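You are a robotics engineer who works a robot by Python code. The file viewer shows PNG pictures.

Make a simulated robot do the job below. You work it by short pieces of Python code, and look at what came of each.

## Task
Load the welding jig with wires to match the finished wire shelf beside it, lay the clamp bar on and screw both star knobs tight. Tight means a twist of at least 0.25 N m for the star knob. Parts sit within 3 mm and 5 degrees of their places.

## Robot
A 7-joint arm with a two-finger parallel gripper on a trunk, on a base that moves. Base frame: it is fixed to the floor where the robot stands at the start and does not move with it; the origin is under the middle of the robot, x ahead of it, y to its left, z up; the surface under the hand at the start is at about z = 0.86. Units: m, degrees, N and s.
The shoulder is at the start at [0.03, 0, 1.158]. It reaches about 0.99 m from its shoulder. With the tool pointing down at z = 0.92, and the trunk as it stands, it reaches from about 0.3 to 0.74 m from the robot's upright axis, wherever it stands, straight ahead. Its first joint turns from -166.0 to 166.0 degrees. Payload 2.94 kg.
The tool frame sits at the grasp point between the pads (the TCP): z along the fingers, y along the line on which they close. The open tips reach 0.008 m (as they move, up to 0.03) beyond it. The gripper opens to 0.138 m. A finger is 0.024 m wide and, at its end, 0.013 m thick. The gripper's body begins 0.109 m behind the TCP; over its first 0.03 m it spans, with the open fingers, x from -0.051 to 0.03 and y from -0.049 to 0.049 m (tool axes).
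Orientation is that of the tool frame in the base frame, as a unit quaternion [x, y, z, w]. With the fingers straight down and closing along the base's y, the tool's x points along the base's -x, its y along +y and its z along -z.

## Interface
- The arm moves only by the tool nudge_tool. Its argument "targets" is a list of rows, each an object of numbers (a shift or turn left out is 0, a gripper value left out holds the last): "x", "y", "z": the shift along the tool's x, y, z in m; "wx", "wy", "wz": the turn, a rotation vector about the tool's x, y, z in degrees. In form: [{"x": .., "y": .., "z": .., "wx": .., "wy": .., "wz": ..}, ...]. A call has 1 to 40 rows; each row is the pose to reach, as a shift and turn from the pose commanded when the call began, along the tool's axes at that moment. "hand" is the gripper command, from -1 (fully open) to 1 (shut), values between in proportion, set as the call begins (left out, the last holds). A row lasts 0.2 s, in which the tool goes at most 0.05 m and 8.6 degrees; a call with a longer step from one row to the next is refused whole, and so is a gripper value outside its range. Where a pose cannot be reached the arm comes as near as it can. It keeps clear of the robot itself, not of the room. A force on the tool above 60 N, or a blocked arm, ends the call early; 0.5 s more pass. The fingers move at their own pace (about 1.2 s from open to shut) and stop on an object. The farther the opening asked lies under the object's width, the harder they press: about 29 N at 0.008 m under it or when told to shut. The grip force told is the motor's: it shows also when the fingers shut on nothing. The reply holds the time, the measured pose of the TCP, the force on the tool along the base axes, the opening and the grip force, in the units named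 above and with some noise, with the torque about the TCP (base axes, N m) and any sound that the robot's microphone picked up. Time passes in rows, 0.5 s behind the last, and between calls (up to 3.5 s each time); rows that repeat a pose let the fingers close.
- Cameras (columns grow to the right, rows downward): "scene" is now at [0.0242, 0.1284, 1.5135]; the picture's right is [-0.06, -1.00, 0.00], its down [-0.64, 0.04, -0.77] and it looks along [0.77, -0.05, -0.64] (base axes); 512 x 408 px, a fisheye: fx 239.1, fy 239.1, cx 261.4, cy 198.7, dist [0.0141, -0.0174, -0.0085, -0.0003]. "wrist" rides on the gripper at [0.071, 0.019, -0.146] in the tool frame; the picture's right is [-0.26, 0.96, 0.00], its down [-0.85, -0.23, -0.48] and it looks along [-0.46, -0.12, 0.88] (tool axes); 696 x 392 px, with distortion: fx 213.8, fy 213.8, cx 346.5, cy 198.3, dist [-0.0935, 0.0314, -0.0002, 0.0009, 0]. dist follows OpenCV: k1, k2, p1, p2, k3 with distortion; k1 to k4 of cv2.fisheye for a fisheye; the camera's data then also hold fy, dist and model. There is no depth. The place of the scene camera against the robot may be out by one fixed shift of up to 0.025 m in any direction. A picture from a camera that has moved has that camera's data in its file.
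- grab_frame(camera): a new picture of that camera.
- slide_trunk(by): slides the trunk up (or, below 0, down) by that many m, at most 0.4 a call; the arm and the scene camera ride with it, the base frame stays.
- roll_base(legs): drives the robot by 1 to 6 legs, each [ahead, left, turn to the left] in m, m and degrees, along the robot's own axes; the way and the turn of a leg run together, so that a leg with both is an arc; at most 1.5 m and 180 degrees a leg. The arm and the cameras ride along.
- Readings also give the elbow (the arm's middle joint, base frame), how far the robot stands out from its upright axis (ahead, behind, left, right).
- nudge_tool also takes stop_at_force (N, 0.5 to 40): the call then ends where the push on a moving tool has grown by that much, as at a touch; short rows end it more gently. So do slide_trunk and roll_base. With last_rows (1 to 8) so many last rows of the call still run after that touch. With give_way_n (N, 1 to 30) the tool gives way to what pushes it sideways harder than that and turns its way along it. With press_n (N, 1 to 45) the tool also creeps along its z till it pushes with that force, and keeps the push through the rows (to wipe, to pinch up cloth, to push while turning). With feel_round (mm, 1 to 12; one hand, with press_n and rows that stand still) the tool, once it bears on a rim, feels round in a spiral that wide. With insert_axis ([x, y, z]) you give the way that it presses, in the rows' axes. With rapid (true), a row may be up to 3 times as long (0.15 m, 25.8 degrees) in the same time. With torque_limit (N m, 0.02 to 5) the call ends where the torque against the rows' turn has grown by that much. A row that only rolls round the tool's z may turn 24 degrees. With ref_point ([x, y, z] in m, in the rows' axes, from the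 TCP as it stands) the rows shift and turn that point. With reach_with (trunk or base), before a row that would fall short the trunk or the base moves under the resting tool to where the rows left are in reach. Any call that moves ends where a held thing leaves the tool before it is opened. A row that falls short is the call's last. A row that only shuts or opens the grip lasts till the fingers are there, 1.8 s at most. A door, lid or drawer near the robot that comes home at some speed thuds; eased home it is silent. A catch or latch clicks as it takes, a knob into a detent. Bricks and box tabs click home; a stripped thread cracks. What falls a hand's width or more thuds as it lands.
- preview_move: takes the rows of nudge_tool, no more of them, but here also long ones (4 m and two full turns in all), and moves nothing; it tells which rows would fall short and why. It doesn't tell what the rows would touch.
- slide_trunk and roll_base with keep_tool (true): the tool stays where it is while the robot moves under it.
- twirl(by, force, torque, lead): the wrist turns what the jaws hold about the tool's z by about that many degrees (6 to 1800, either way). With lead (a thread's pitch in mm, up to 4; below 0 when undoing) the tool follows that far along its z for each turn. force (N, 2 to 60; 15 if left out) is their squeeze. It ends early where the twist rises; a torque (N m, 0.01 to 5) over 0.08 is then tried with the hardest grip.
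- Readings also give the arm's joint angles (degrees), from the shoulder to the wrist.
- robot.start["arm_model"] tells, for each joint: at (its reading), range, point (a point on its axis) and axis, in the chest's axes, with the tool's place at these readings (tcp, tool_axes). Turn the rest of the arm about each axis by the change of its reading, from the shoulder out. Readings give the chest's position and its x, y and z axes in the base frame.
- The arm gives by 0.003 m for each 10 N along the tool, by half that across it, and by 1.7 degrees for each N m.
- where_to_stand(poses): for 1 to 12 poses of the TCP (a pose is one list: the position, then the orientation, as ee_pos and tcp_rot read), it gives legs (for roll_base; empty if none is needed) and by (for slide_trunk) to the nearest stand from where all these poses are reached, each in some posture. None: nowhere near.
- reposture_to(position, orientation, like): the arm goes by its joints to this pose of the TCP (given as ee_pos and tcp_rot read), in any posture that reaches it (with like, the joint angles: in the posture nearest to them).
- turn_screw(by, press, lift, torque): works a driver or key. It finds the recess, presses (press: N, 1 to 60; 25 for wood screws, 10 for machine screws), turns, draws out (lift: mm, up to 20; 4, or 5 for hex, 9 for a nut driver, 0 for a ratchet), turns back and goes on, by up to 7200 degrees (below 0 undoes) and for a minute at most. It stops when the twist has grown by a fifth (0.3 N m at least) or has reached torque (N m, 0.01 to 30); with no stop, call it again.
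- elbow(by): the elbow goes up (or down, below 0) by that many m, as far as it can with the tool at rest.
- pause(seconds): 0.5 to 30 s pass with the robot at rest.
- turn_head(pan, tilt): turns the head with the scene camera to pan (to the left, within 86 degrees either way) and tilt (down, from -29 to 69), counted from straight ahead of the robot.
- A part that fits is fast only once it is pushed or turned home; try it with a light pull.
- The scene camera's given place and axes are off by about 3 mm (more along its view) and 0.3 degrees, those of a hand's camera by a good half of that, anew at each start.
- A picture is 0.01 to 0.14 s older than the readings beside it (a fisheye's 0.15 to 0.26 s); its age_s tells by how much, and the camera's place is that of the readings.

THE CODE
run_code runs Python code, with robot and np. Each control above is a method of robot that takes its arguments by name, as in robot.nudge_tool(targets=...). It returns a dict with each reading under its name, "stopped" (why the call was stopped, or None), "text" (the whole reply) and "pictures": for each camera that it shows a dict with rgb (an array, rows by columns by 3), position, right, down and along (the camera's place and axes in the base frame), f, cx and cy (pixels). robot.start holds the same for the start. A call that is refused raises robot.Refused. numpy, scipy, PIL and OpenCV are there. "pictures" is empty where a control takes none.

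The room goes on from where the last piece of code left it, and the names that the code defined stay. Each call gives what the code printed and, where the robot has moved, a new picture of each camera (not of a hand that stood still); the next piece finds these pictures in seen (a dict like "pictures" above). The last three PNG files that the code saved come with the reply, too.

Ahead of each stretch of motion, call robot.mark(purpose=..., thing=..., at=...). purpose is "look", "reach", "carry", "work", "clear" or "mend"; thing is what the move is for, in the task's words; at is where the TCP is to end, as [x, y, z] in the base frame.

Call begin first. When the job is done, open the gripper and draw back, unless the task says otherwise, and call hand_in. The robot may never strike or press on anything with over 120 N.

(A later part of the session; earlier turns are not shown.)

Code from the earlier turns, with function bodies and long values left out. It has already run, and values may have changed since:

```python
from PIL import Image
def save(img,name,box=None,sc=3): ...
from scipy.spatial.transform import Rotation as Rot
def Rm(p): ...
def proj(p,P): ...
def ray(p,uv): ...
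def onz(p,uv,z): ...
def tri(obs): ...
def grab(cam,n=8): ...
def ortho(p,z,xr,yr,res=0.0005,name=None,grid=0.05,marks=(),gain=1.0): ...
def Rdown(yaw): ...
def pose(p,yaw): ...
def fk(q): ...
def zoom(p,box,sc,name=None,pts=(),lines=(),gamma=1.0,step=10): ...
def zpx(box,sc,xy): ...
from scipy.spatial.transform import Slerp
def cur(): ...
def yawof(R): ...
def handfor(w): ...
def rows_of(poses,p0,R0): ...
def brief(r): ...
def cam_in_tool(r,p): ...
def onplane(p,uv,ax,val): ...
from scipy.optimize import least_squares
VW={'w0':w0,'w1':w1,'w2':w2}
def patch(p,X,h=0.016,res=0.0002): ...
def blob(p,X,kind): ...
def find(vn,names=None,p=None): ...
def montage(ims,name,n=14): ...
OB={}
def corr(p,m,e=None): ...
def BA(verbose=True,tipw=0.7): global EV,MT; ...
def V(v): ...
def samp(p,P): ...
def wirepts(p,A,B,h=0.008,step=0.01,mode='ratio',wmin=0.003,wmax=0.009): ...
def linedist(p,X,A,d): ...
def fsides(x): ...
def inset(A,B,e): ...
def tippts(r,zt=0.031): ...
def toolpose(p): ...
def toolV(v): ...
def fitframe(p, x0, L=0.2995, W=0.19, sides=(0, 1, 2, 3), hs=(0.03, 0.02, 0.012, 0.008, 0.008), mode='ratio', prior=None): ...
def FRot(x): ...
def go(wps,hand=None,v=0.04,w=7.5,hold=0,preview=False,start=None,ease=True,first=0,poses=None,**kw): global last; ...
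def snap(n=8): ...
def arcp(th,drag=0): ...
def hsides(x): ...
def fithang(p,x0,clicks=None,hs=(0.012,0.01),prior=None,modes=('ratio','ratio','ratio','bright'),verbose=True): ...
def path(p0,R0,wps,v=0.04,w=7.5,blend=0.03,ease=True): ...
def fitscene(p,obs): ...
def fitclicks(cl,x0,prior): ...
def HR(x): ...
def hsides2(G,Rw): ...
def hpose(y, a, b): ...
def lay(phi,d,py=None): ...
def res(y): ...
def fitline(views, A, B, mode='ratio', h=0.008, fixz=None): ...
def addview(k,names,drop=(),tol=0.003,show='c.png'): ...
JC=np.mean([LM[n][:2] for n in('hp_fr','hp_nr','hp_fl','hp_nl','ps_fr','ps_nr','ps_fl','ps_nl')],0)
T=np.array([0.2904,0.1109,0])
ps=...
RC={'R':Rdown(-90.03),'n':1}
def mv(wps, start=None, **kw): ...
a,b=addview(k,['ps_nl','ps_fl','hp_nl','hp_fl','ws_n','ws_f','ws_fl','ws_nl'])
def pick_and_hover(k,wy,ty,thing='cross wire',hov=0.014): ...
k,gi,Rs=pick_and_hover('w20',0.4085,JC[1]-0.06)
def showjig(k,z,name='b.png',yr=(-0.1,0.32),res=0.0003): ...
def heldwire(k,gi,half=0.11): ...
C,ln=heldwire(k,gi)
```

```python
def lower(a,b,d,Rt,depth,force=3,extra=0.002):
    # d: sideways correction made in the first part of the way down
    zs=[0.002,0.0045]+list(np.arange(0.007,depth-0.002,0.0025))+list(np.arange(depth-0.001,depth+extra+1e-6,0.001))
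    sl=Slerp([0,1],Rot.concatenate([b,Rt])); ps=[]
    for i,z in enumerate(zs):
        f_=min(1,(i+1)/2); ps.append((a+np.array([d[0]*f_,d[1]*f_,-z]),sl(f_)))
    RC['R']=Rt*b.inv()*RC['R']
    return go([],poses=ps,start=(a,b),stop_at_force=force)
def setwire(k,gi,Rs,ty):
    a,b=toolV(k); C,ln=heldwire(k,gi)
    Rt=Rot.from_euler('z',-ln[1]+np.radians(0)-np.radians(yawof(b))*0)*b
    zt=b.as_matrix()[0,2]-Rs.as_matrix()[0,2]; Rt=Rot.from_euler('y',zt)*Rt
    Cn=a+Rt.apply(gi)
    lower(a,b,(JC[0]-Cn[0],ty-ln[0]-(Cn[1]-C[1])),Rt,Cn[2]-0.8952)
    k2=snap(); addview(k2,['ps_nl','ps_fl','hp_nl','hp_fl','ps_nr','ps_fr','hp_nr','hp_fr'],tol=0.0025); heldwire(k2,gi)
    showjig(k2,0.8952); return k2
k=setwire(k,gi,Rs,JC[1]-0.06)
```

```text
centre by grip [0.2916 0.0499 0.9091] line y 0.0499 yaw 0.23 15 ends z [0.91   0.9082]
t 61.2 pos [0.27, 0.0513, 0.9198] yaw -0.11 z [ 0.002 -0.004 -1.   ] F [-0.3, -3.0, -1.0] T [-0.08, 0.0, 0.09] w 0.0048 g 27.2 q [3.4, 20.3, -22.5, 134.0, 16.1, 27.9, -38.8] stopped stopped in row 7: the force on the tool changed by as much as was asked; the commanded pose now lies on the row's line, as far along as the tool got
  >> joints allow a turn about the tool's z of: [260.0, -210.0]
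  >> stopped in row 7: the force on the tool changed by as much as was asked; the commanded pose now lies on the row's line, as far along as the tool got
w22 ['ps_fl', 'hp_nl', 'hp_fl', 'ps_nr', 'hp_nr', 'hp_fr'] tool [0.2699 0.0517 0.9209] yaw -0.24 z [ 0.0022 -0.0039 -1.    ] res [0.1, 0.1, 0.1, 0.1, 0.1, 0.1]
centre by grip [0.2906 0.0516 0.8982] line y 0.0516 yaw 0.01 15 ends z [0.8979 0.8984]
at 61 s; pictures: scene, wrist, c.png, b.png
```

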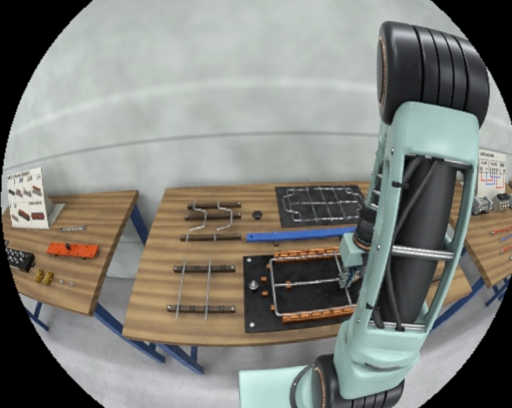

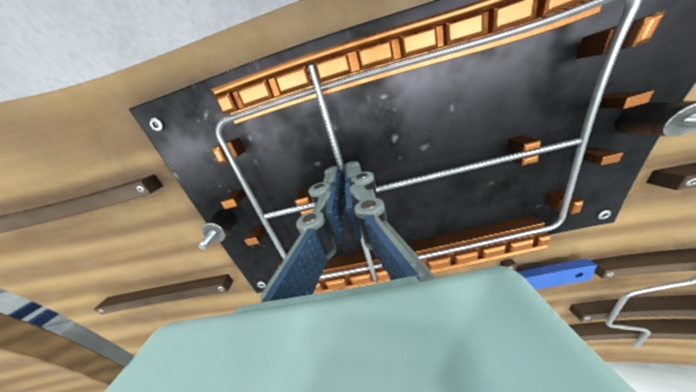

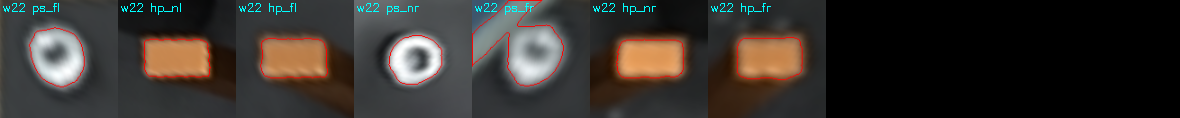

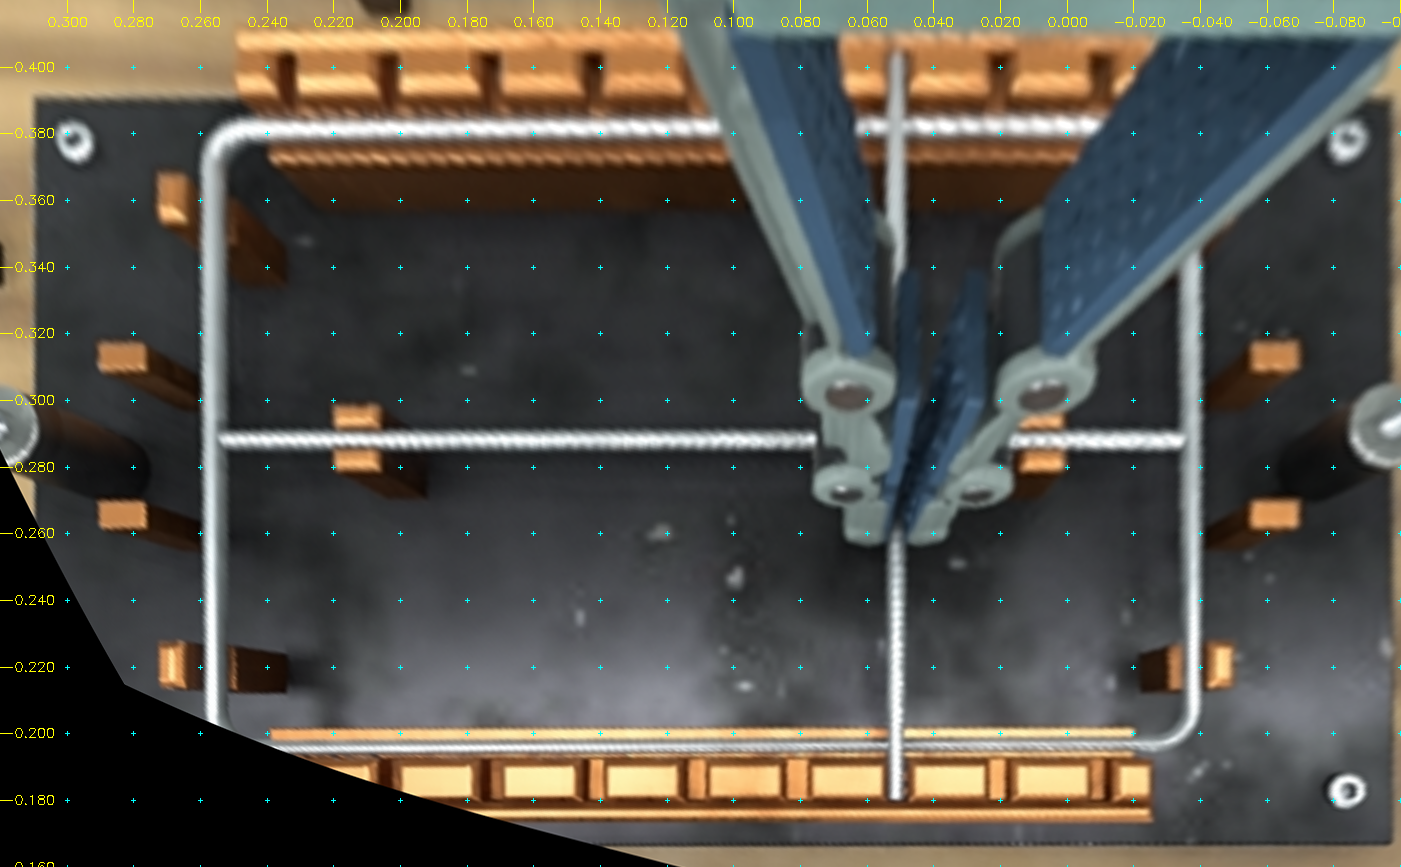

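```python
a,b=toolV(k)
go([],poses=[(a+[0,-0.0008,-z],b) for z in (0.0004,0.0015,0.0026,0.0036,0.0046)],start=(a,b),stop_at_force=5)
k=snap(); addview(k,['ps_nl','ps_fl','hp_nl','hp_fl','ps_nr','hp_nr','hp_fr'],tol=0.0025); heldwire(k,gi)
showjig(k,0.8952)
```

```text
t 62.6 pos [0.27, 0.0511, 0.9179] yaw -0.11 z [ 0.004 -0.002 -1.   ] F [-1.4, -0.8, 0.1] T [-0.05, -0.09, 0.07] w 0.0048 g 27.1 q [3.9, 20.4, -22.2, 134.0, 16.5, 27.7, -39.3] stopped stopped in row 4: the force on the tool changed by as much as was asked; the commanded pose now lies on the row's line, as far along as the tool got
  >> joints allow a turn about the tool's z of: [260.0, -210.0]
  >> stopped in row 4: the force on the tool changed by as much as was asked; the commanded pose now lies on the row's line, as far along as the tool got
w23 ['ps_fl', 'hp_nl', 'hp_fl', 'ps_nr', 'hp_nr', 'hp_fr'] tool [0.2699 0.052  0.9199] yaw -0.29 z [ 0.0039 -0.0028 -1.    ] res [0.1, 0.1, 0.1, 0.2, 0.1, 0.0]
centre by grip [0.2906 0.0518 0.8972] line y 0.0519 yaw -0.07 15 ends z [0.8967 0.8976]
at 63 s; pictures: scene, wrist, c.png, b.png
```

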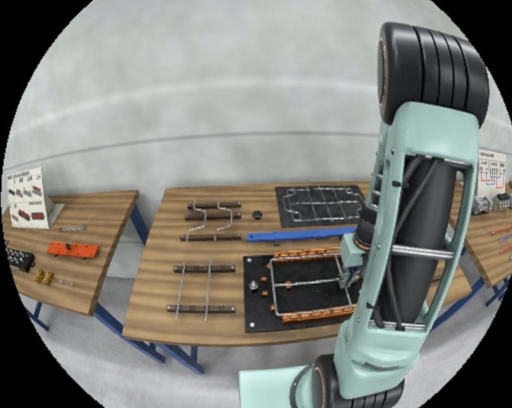

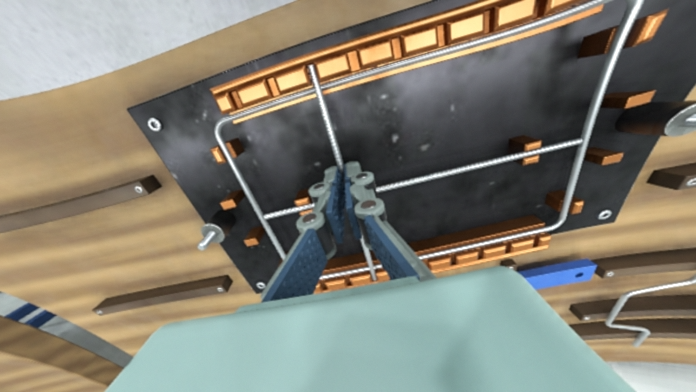

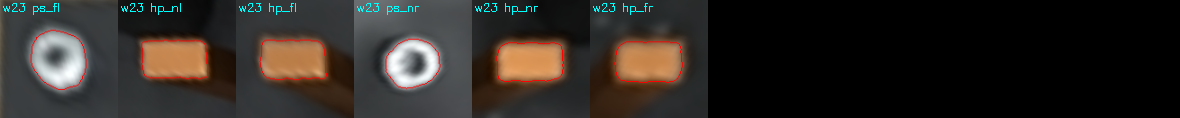

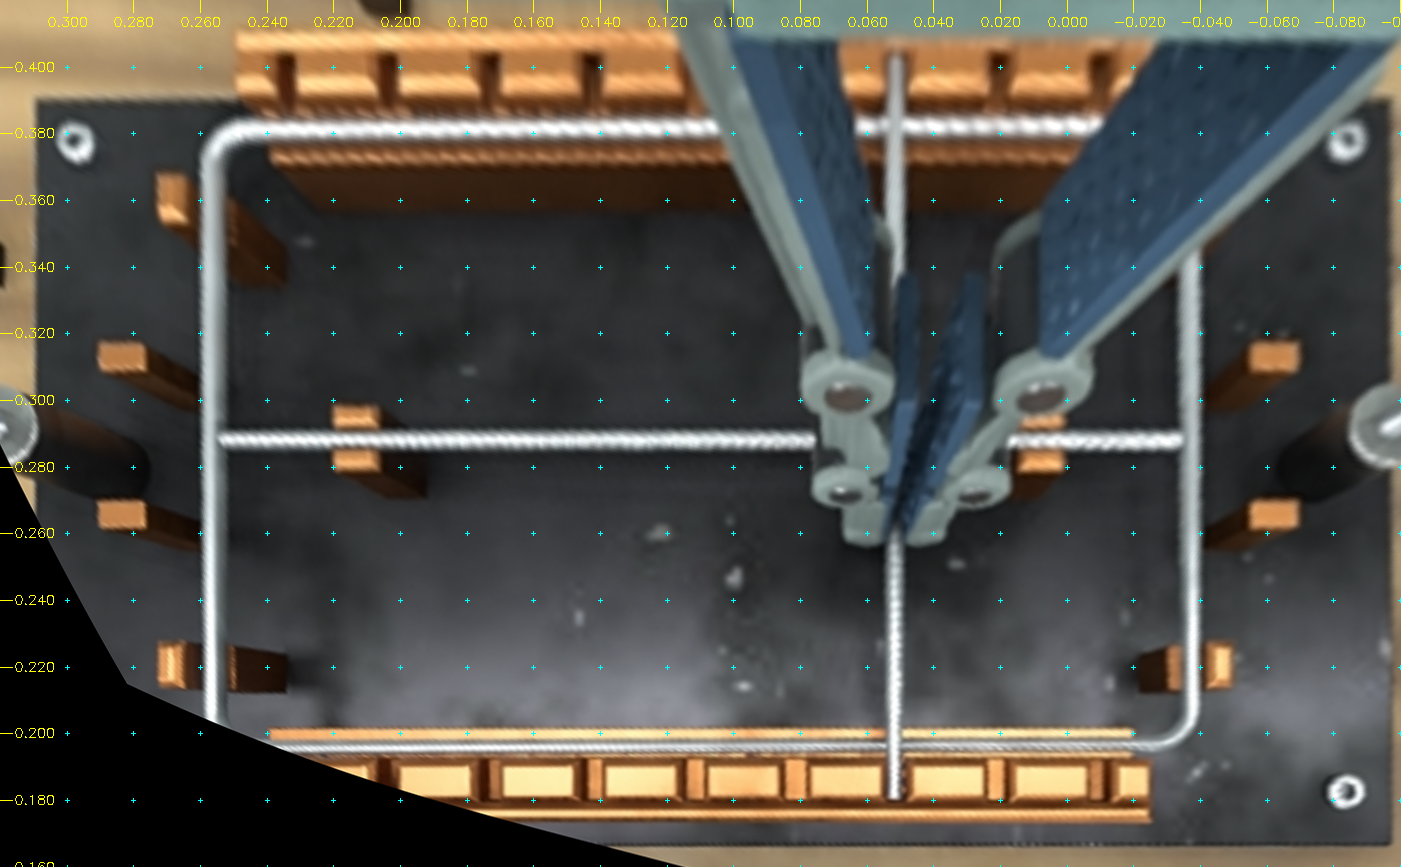

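```python
def fetch(wy,x=0.280,thing='cross wire'):
    a=(cur()[0]+toolV('w%d'%(len(VW)-1))[0])/2
    robot.mark(purpose="reach",thing=thing,at=[x,wy,0.9045])
    mv([(a+[0,0,0.045],Rdown(0)),(np.array([a[0],a[1]+0.04,0.985]),Rdown(0)),((x,wy-0.045,0.985),Rdown(0)),((x,wy,0.955),Rdown(0)),((x,wy,0.9045),Rdown(0))],start=a,hand=handfor(0.021),first=1,v=0.038,hold=1)
    k=snap()
    addview(k,['ps_nl','hp_nl','ws_n','ws_f','ws_fl','ws_nl'],tol=0.0025)
    save(VW[k]['rgb'],'a.png',(0,0,520,360),3.2)
    ortho(V(k),0.8952,(0.17,0.45),(-0.06,0.56),0.0004,'b.png',grid=0.02)
    return k
k=fetch(0.4505)
```

```text
t 66.6 pos [0.2809, 0.4518, 0.9041] yaw -0.23 z [-0.    -0.002 -1.   ] F [-0.1, 0.4, -0.6] T [0.01, 0.0, -0.01] w 0.0209 g 0.1 q [-43.5, 29.0, -5.1, 119.9, 4.7, 31.5, 35.1] stopped None
  >> joints allow a turn about the tool's z of: [190.0, -270.0]
w24 ['ps_nl', 'hp_nl', 'ws_n', 'ws_fl', 'ws_nl'] tool [0.2812 0.4519 0.905 ] yaw -0.23 z [-0.0029 -0.0028 -1.    ] res [0.1, 0.1, 0.1, 0.1, 0.2]
at 67 s; pictures: scene, wrist, c.png, a.png, b.png
```

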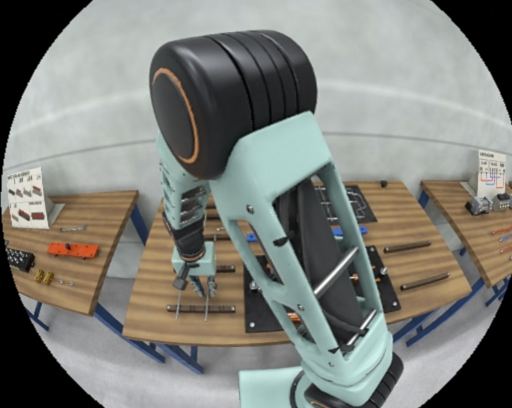

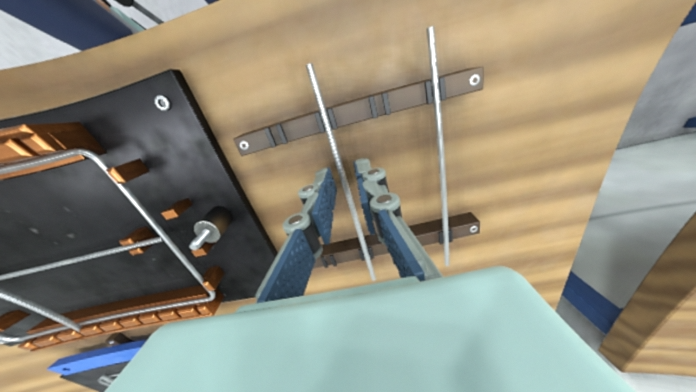

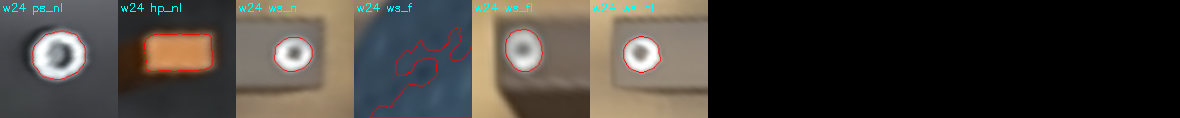

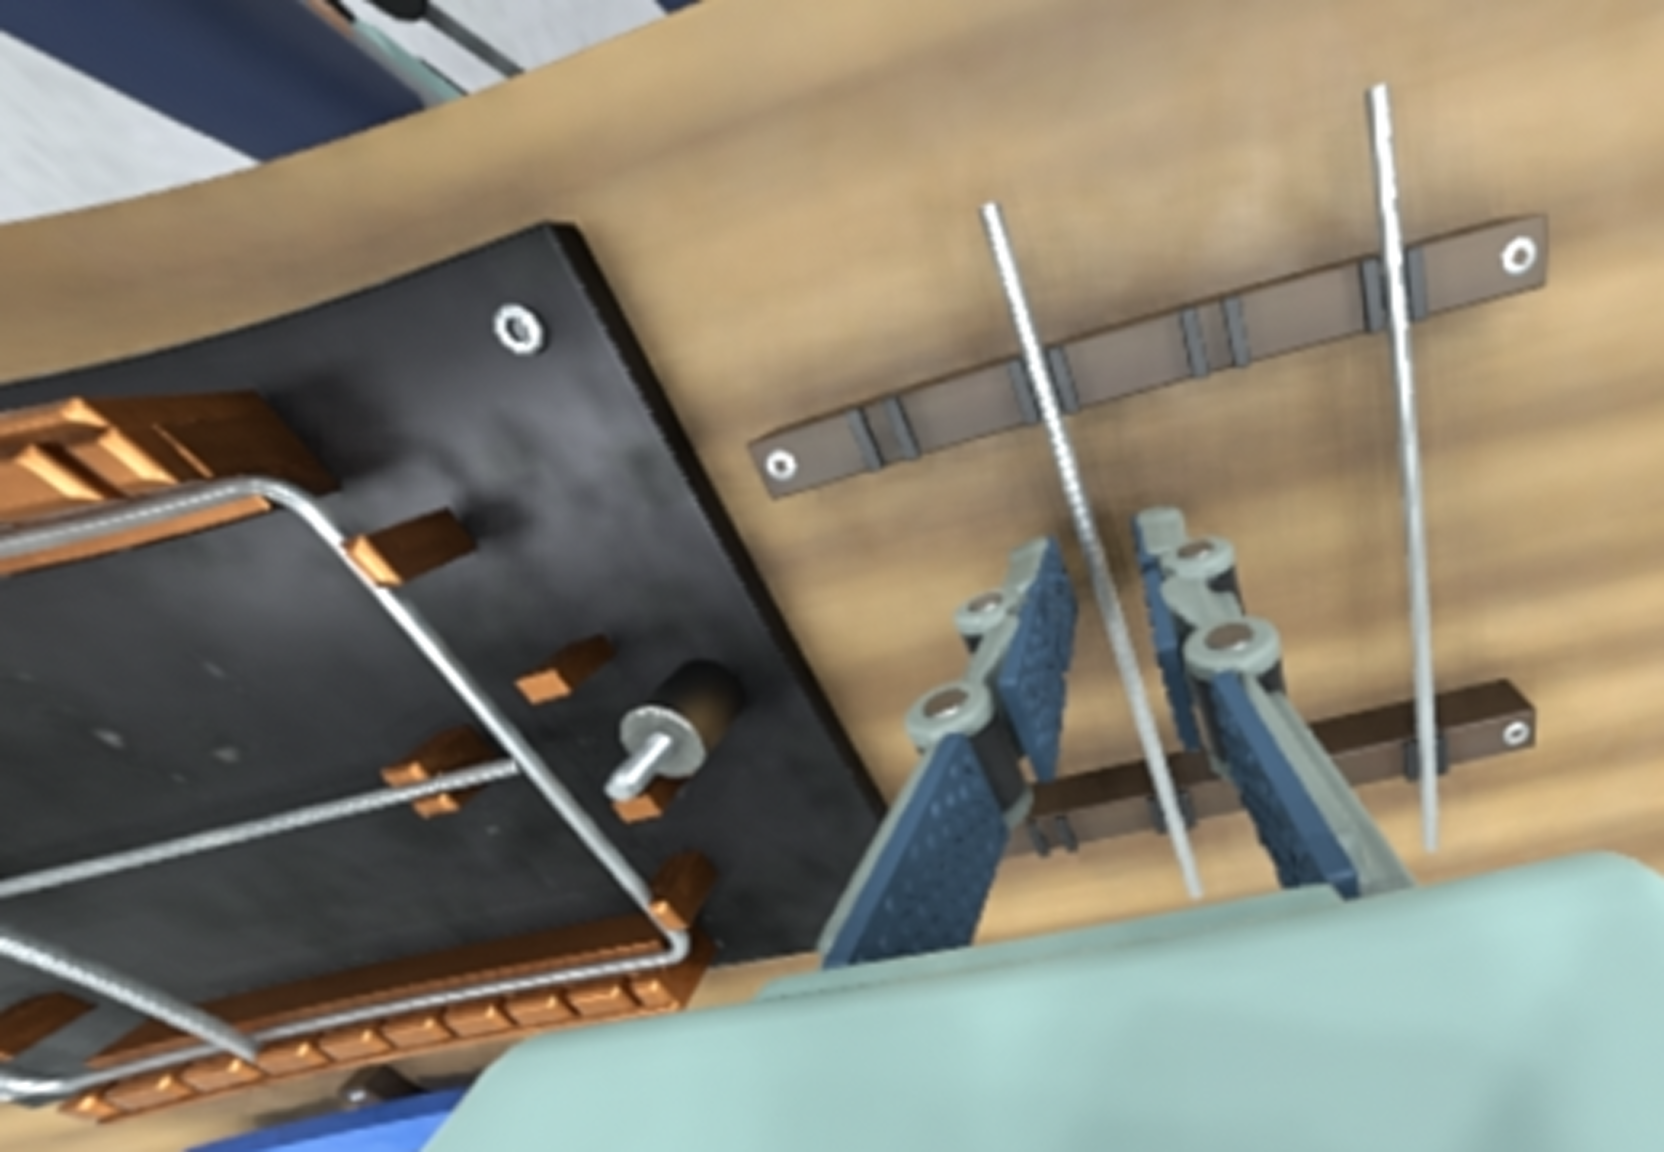

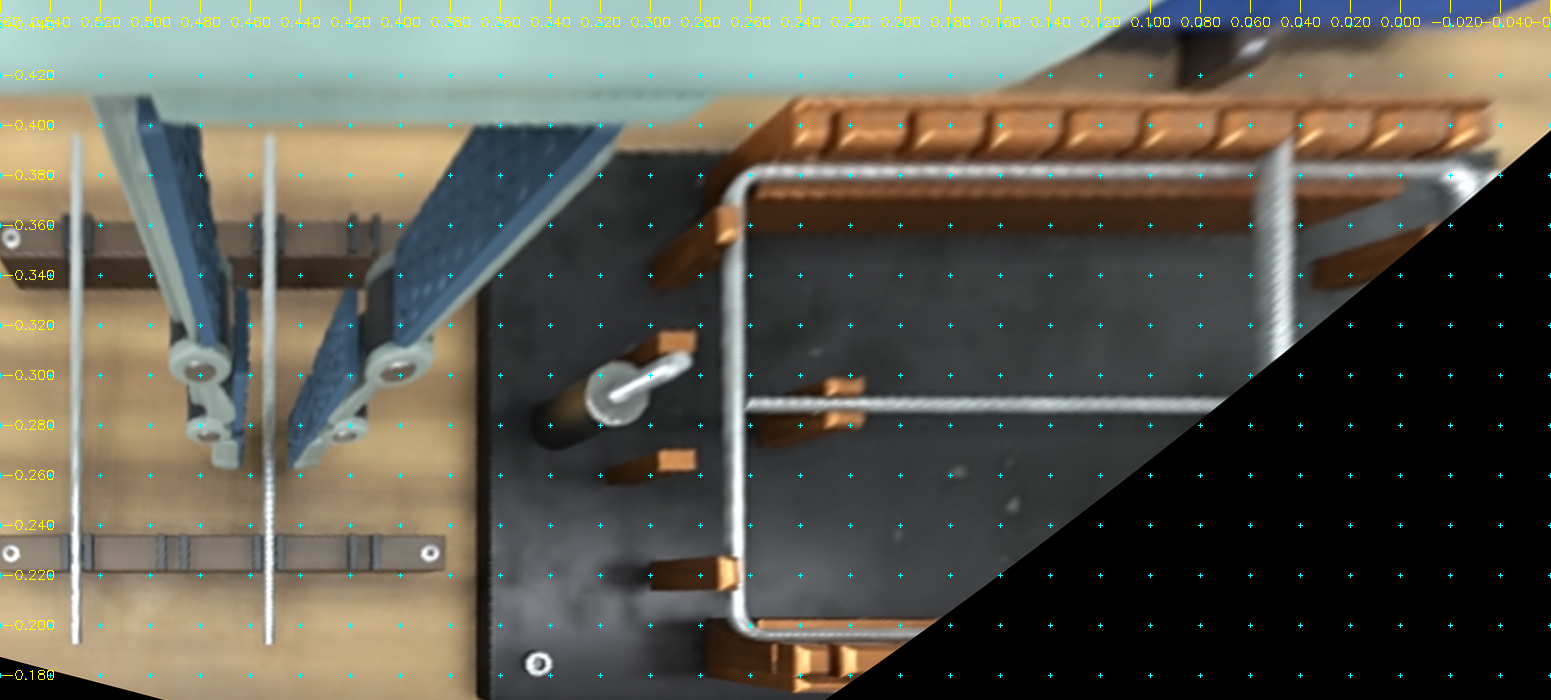

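```python
k,gi,Rs=pick_and_hover(k,0.4505,JC[1]-0.0003)
C,ln=heldwire(k,gi); showjig(k,C[2])
```

```text
in tool [-0.019  -0.0013  0.0232]
t 70.9 pos [0.2704, 0.1103, 0.9326] yaw -0.11 z [-0.006  0.002 -1.   ] F [0.5, -0.4, -0.3] T [-0.02, -0.01, -0.03] w 0.0048 g 27.2 q [-3.6, 16.2, -19.6, 136.7, 11.2, 28.7, -25.0] stopped None
  >> joints allow a turn about the tool's z of: [250.0, -220.0]
w25 ['ps_fl', 'hp_nl', 'hp_fl', 'ps_nr', 'ps_fr', 'hp_nr', 'hp_fr'] tool [0.2709 0.1098 0.9329] yaw -0.20 z [-3.8e-03  4.0e-04 -1.0e+00] res [0.1, 0.0, 0.0, 0.0, 0.1, 0.0, 0.1]
centre by grip [0.2898 0.1098 0.9096] line y 0.1097 yaw -0.15 14 ends z [0.9101 0.9092]
at 71 s; pictures: scene, wrist, c.png, b.png
```

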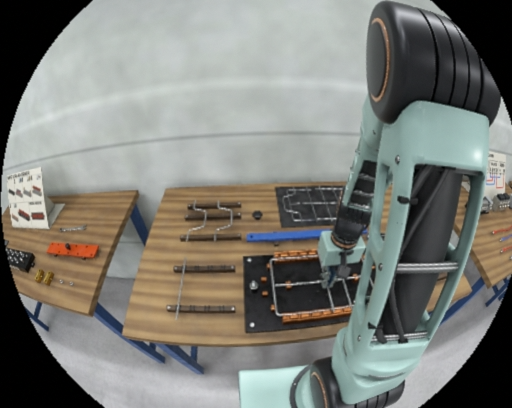

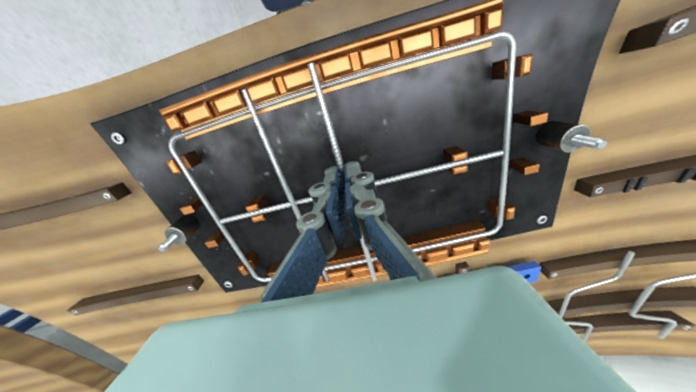

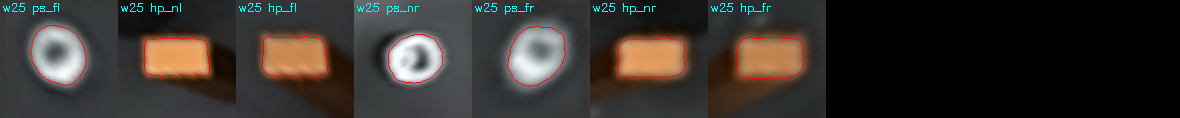

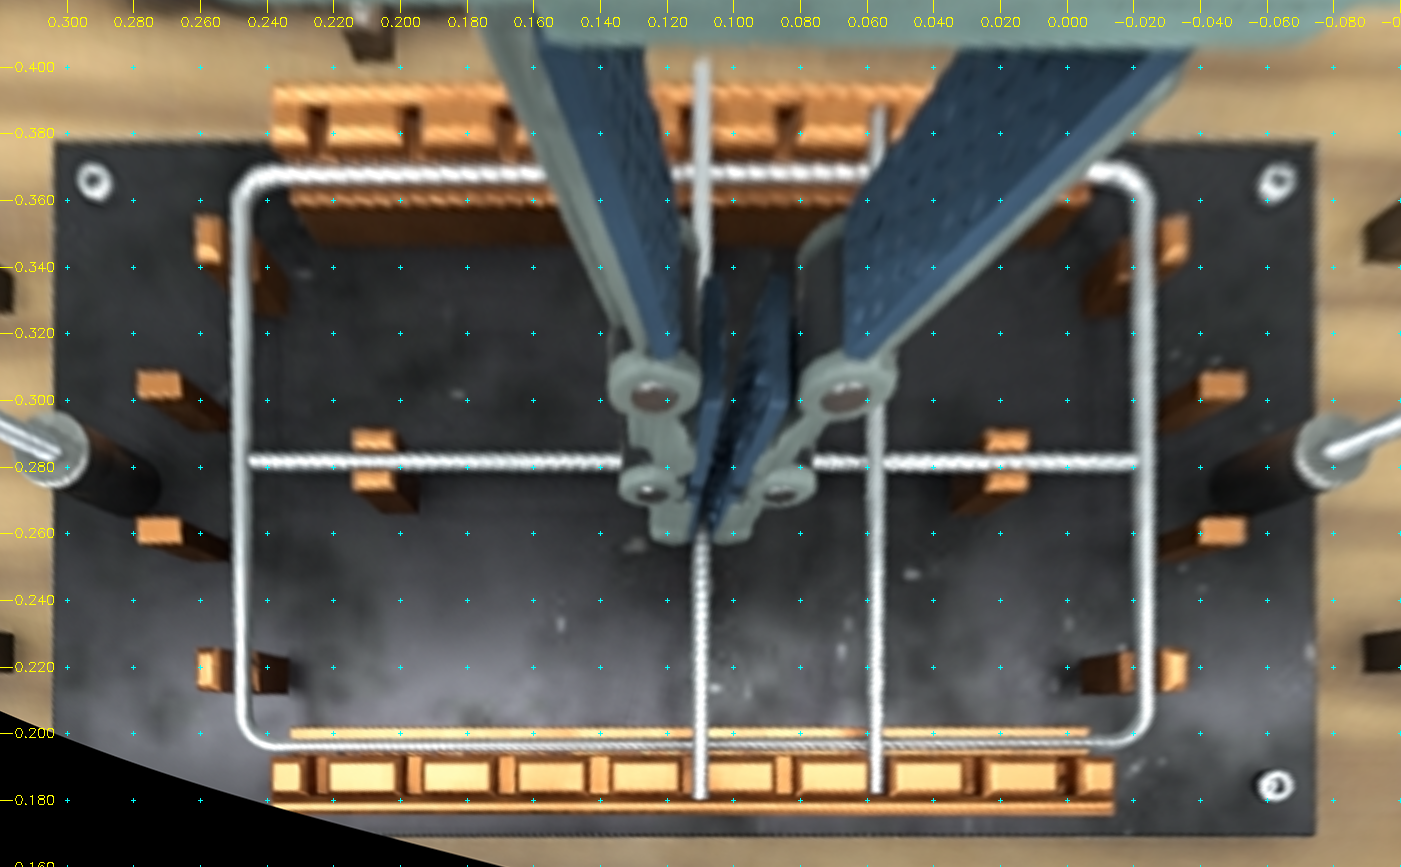

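```python
def setwire(k,gi,Rs,ty,gain=0.7):
    a,b=toolV(k); C,ln=heldwire(k,gi)
    Rt=Rot.from_euler('z',-ln[1]*gain)*b
    zt=b.as_matrix()[0,2]-Rs.as_matrix()[0,2]; Rt=Rot.from_euler('y',zt*0.5)*Rt
    Cn=a+Rt.apply(gi)
    lower(a,b,((JC[0]-Cn[0])*gain,(ty-ln[0]-(Cn[1]-C[1]))*gain),Rt,Cn[2]-0.8957,force=5)
    k2=snap(); addview(k2,['ps_nl','ps_fl','hp_nl','hp_fl','ps_nr','ps_fr','hp_nr','hp_fr'],tol=0.0025); heldwire(k2,gi)
    showjig(k2,0.8955); return k2
k=setwire(k,gi,Rs,JC[1]-0.0002)
```

```text
centre by grip [0.2898 0.1098 0.9096] line y 0.1097 yaw -0.15 14 ends z [0.9101 0.9092]
t 73.2 pos [0.2723, 0.1111, 0.919] yaw -0.11 z [-0.004  0.002 -1.   ] F [0.0, 0.3, 0.8] T [-0.01, -0.03, 0.0] w 0.0048 g 27.0 q [-2.6, 18.3, -18.2, 137.0, 12.9, 26.3, -26.3] stopped stopped in row 8: the force on the tool changed by as much as was asked; the commanded pose now lies on the row's line, as far along as the tool got
  >> joints allow a turn about the tool's z of: [250.0, -220.0]
  >> stopped in row 8: the force on the tool changed by as much as was asked; the commanded pose now lies on the row's line, as far along as the tool got
w26 ['ps_fl', 'hp_nl', 'hp_fl', 'ps_nr', 'ps_fr', 'hp_nr', 'hp_fr'] tool [0.2715 0.1114 0.9196] yaw -0.20 z [-0.0045  0.001  -1.    ] res [0.1, 0.1, 0.1, 0.1, 0.0, 0.1, 0.1]
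centre by grip [0.2904 0.1114 0.8963] line y 0.1113 yaw -0.19 14 ends z [0.8968 0.8958]
at 73 s; pictures: scene, wrist, c.png, b.png
```

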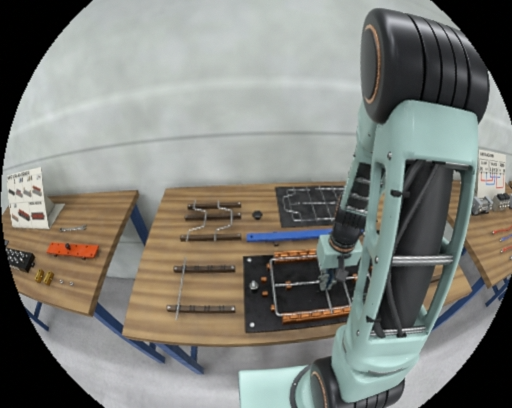

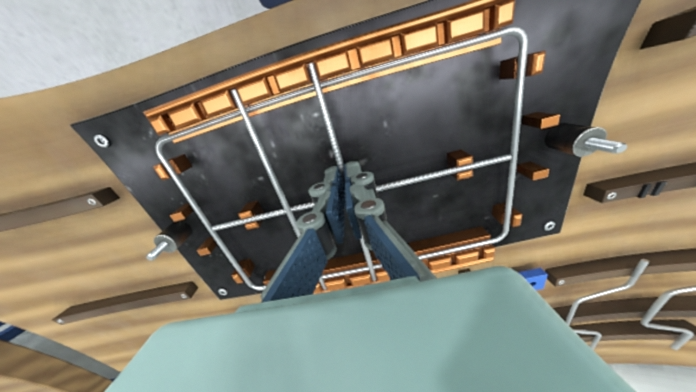

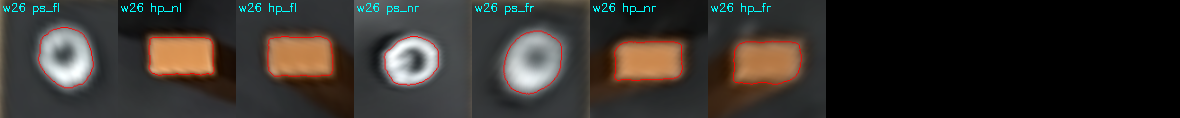

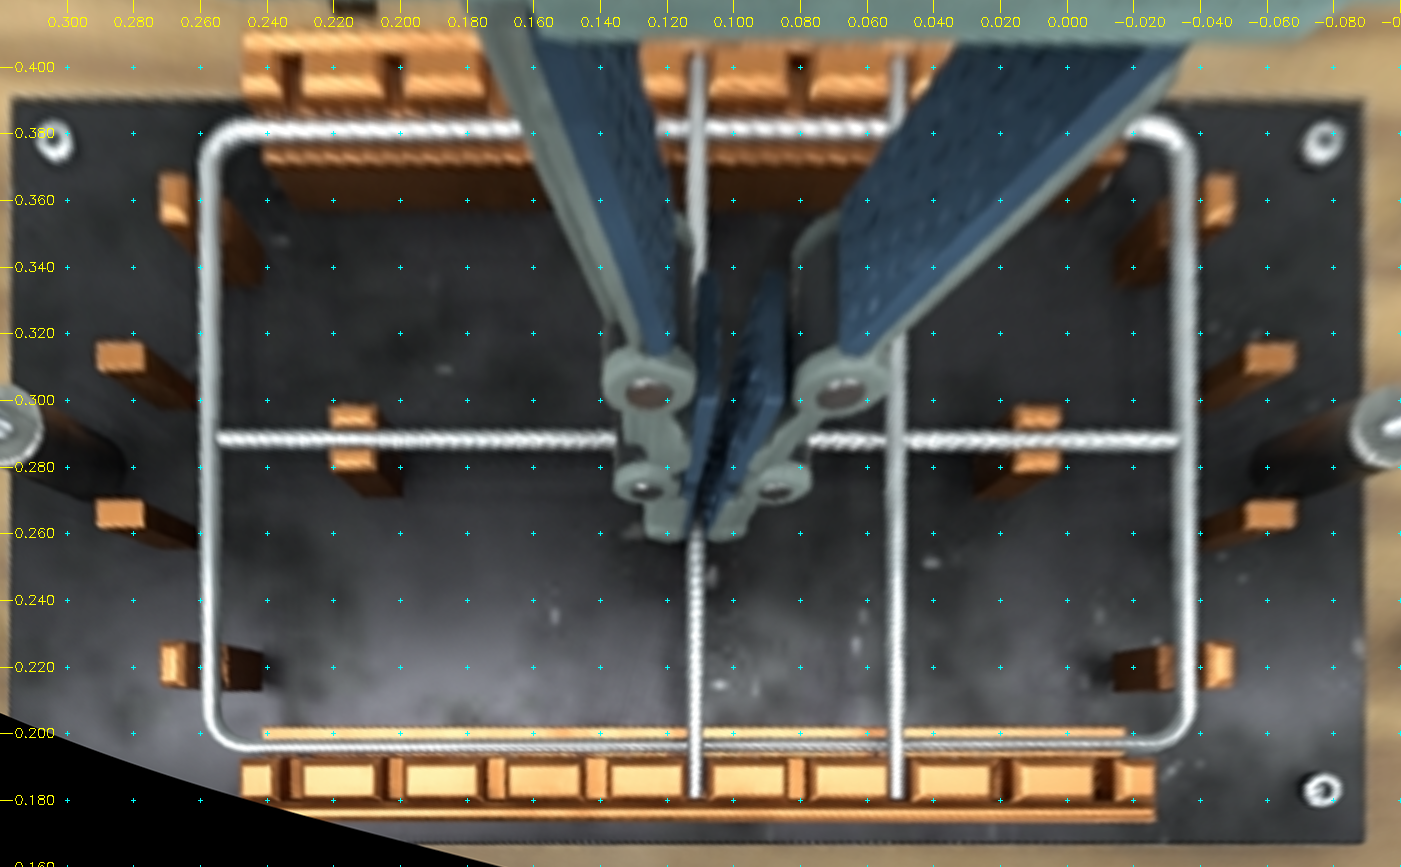

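```python
k=fetch(0.5345)
a,b=toolV(k); gi_=b.inv().apply(np.array([0.3001,0.5345,0.8817])-a); print(gi_)
if abs(gi_[1])<0.003 and -0.024<gi_[0]<-0.0175 and 0.02<gi_[2]<0.0255:
    k,gi,Rs=pick_and_hover(k,0.5345,JC[1]+0.0605)
    C,ln=heldwire(k,gi); showjig(k,C[2])
```

```text
t 77.4 pos [0.278, 0.5364, 0.9044] yaw -0.11 z [-0.004  0.002 -1.   ] F [0.1, 0.0, 0.4] T [0.02, 0.01, 0.0] w 0.0206 g 0.0 q [-47.6, 34.6, -0.6, 108.6, 0.9, 36.9, 46.5] stopped None
  >> joints allow a turn about the tool's z of: [170.0, -270.0]
w27 ['ps_nl', 'hp_nl', 'ws_n', 'ws_f', 'ws_nl'] tool [0.279  0.5352 0.9047] yaw -0.19 z [-3.4e-03  7.0e-04 -1.0e+00] res [0.1, 0.1, 0.2, 0.1, 0.2]
[-0.02121371 -0.00065124  0.02291959]
in tool [-0.0212 -0.0007  0.0229]
t 81.6 pos [0.2694, 0.1717, 0.9296] yaw -0.11 z [-0.006  0.    -1.   ] F [0.7, 0.7, -0.2] T [-0.02, 0.05, -0.01] w 0.0049 g 26.7 q [-11.4, 14.8, -16.0, 138.8, 8.8, 27.5, -11.9] stopped None
  >> joints allow a turn about the tool's z of: [240.0, -230.0]
w28 ['ps_nl', 'ps_fl', 'hp_nl', 'hp_fl', 'ps_nr', 'hp_nr', 'hp_fr'] tool [0.2692 0.1714 0.9319] yaw -0.10 z [-4.1e-03  2.0e-04 -1.0e+00] res [0.2, 0.1, 0.1, 0.1, 0.0, 0.1, 0.1]
centre by grip [0.2903 0.1714 0.9089] line y 0.1714 yaw -0.11 15 ends z [0.9093 0.9084]
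at 82 s; pictures: scene, wrist, a.png, c.png, b.png
```

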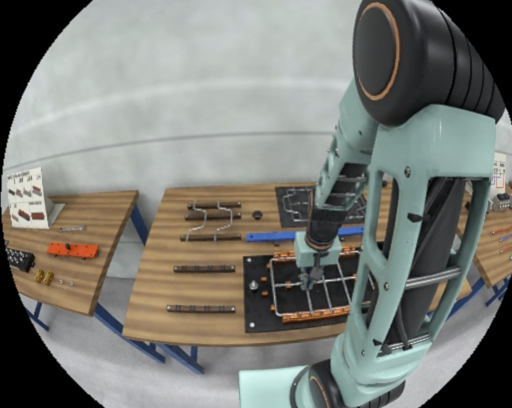

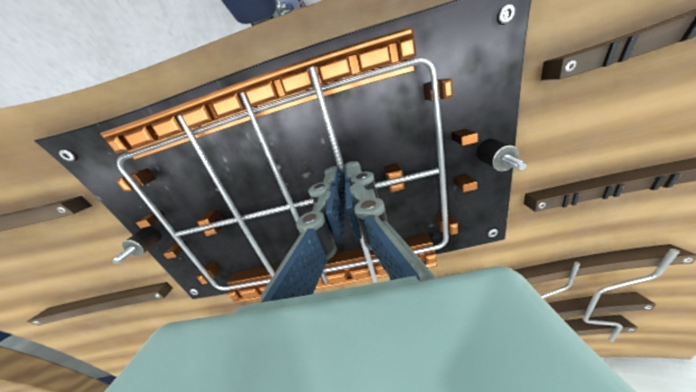

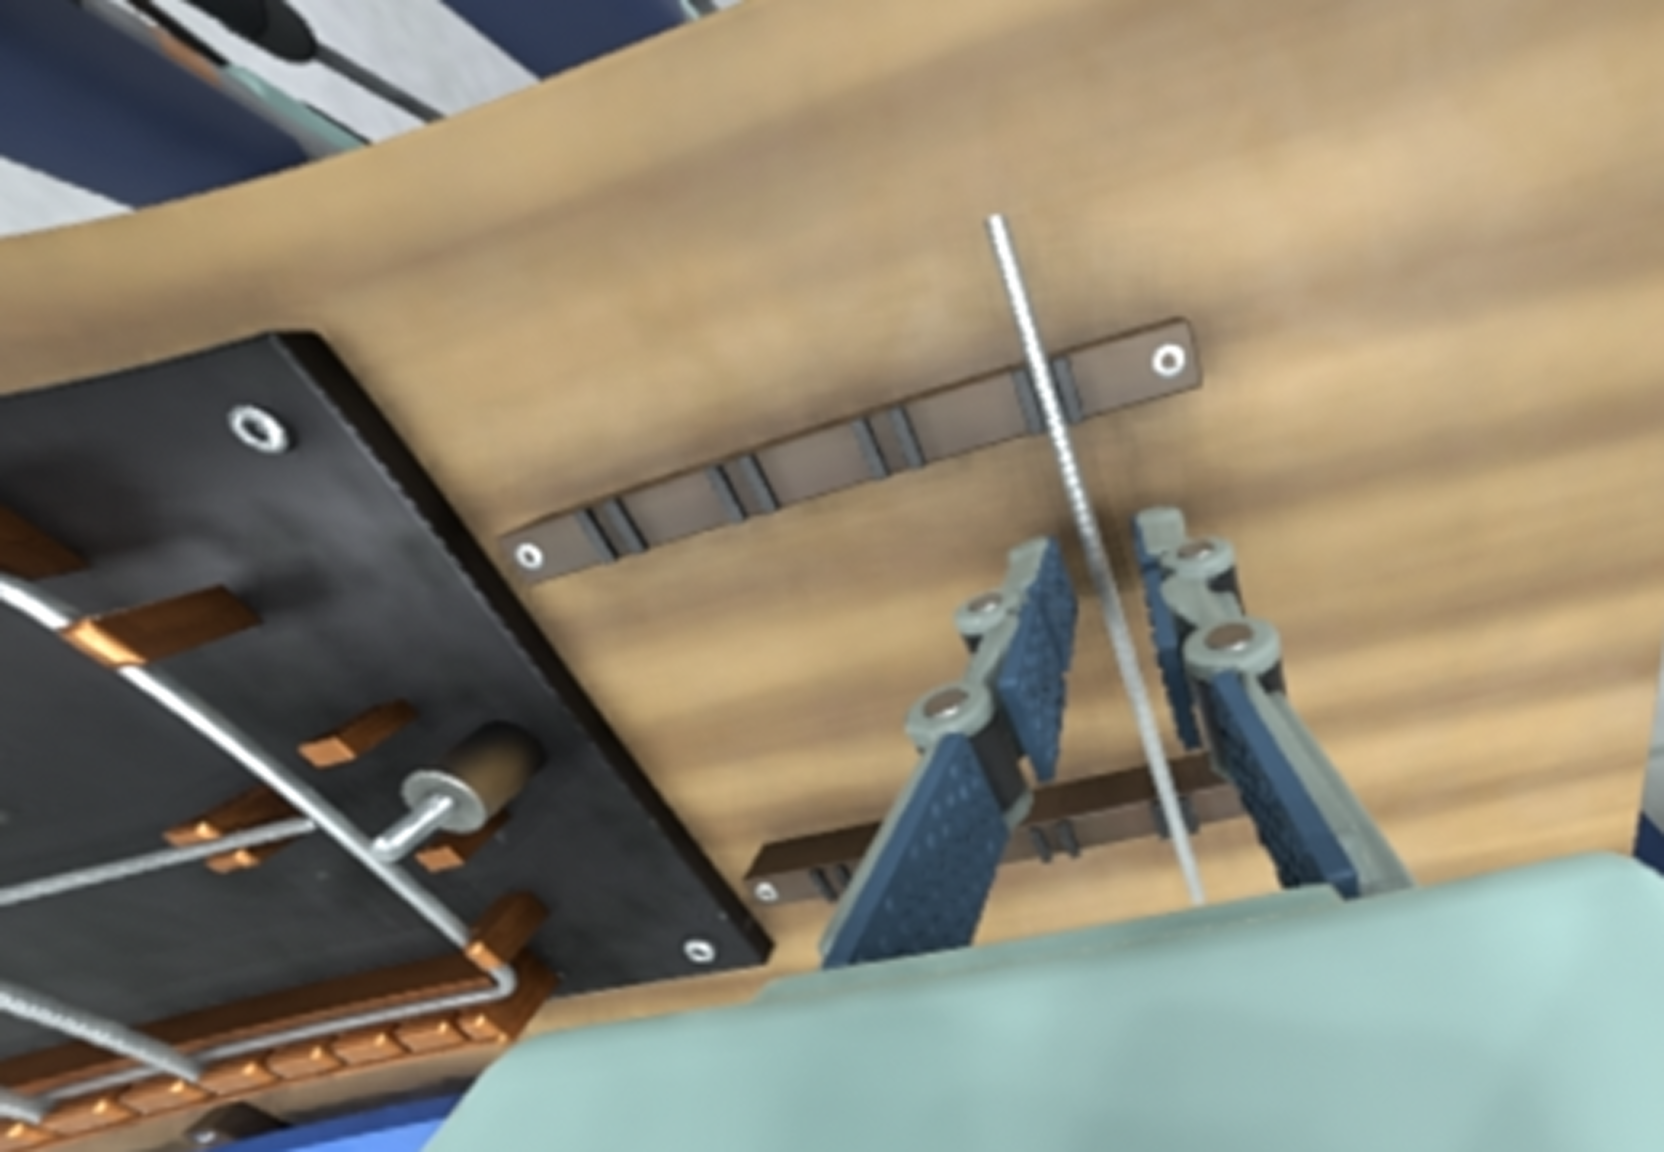

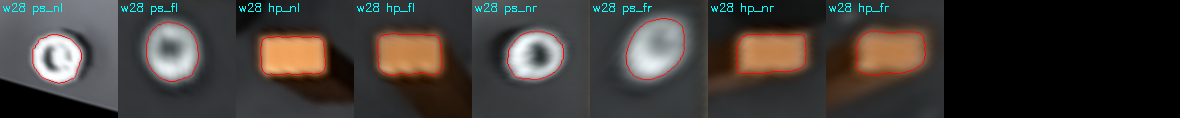

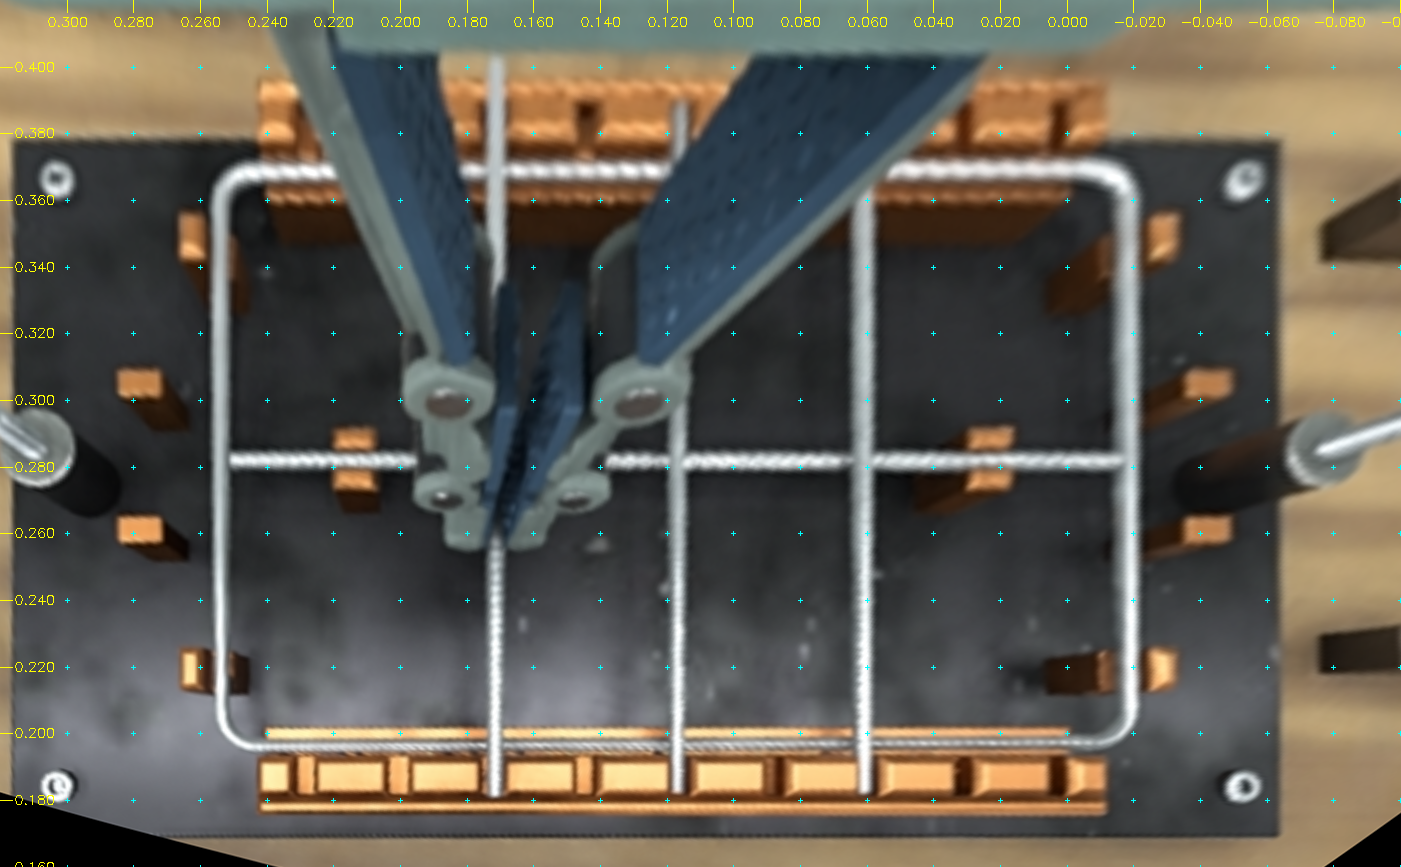

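```python
k=setwire(k,gi+[-0.0005,0,0],Rs,JC[1]+0.0599)
Image.fromarray(np.hstack([ortho(V(v),0.881,(0.46,0.72),(0.33,0.58),0.00045,grid=0.02) for v in('w1','w11','w13')])).save('a.png')
Image.fromarray(np.hstack([ortho(V('w9'),0.8685,(0.53,0.81),(-0.22,0.2),0.00045,grid=0.02),ortho(V('w1'),0.8685,(0.53,0.81),(-0.22,0.2),0.00045,grid=0.02)])).save('c.png')
```

```text
centre by grip [0.2908 0.1714 0.9089] line y 0.1714 yaw -0.11 15 ends z [0.9093 0.9084]
t 83.9 pos [0.2705, 0.171, 0.9181] yaw -0.11 z [-0.002  0.002 -1.   ] F [0.2, 0.4, -0.7] T [0.01, -0.02, -0.01] w 0.0049 g 26.5 q [-10.4, 16.9, -14.9, 139.0, 10.3, 25.1, -13.2] stopped stopped in row 8: the force on the tool changed by as much as was asked; the commanded pose now lies on the row's line, as far along as the tool got
  >> joints allow a turn about the tool's z of: [240.0, -230.0]
  >> stopped in row 8: the force on the tool changed by as much as was asked; the commanded pose now lies on the row's line, as far along as the tool got
w29 ['hp_nl', 'hp_fl', 'ps_nr', 'ps_fr', 'hp_nr', 'hp_fr'] tool [0.2698 0.1716 0.9198] yaw -0.12 z [-0.0027  0.0013 -1.    ] res [0.2, 0.1, 0.0, 0.2, 0.0, 0.1]
centre by grip [0.2914 0.1716 0.8968] line y 0.1716 yaw -0.16 15 ends z [0.8971 0.8965]
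at 84 s; pictures: scene, wrist, b.png, a.png, c.png
```

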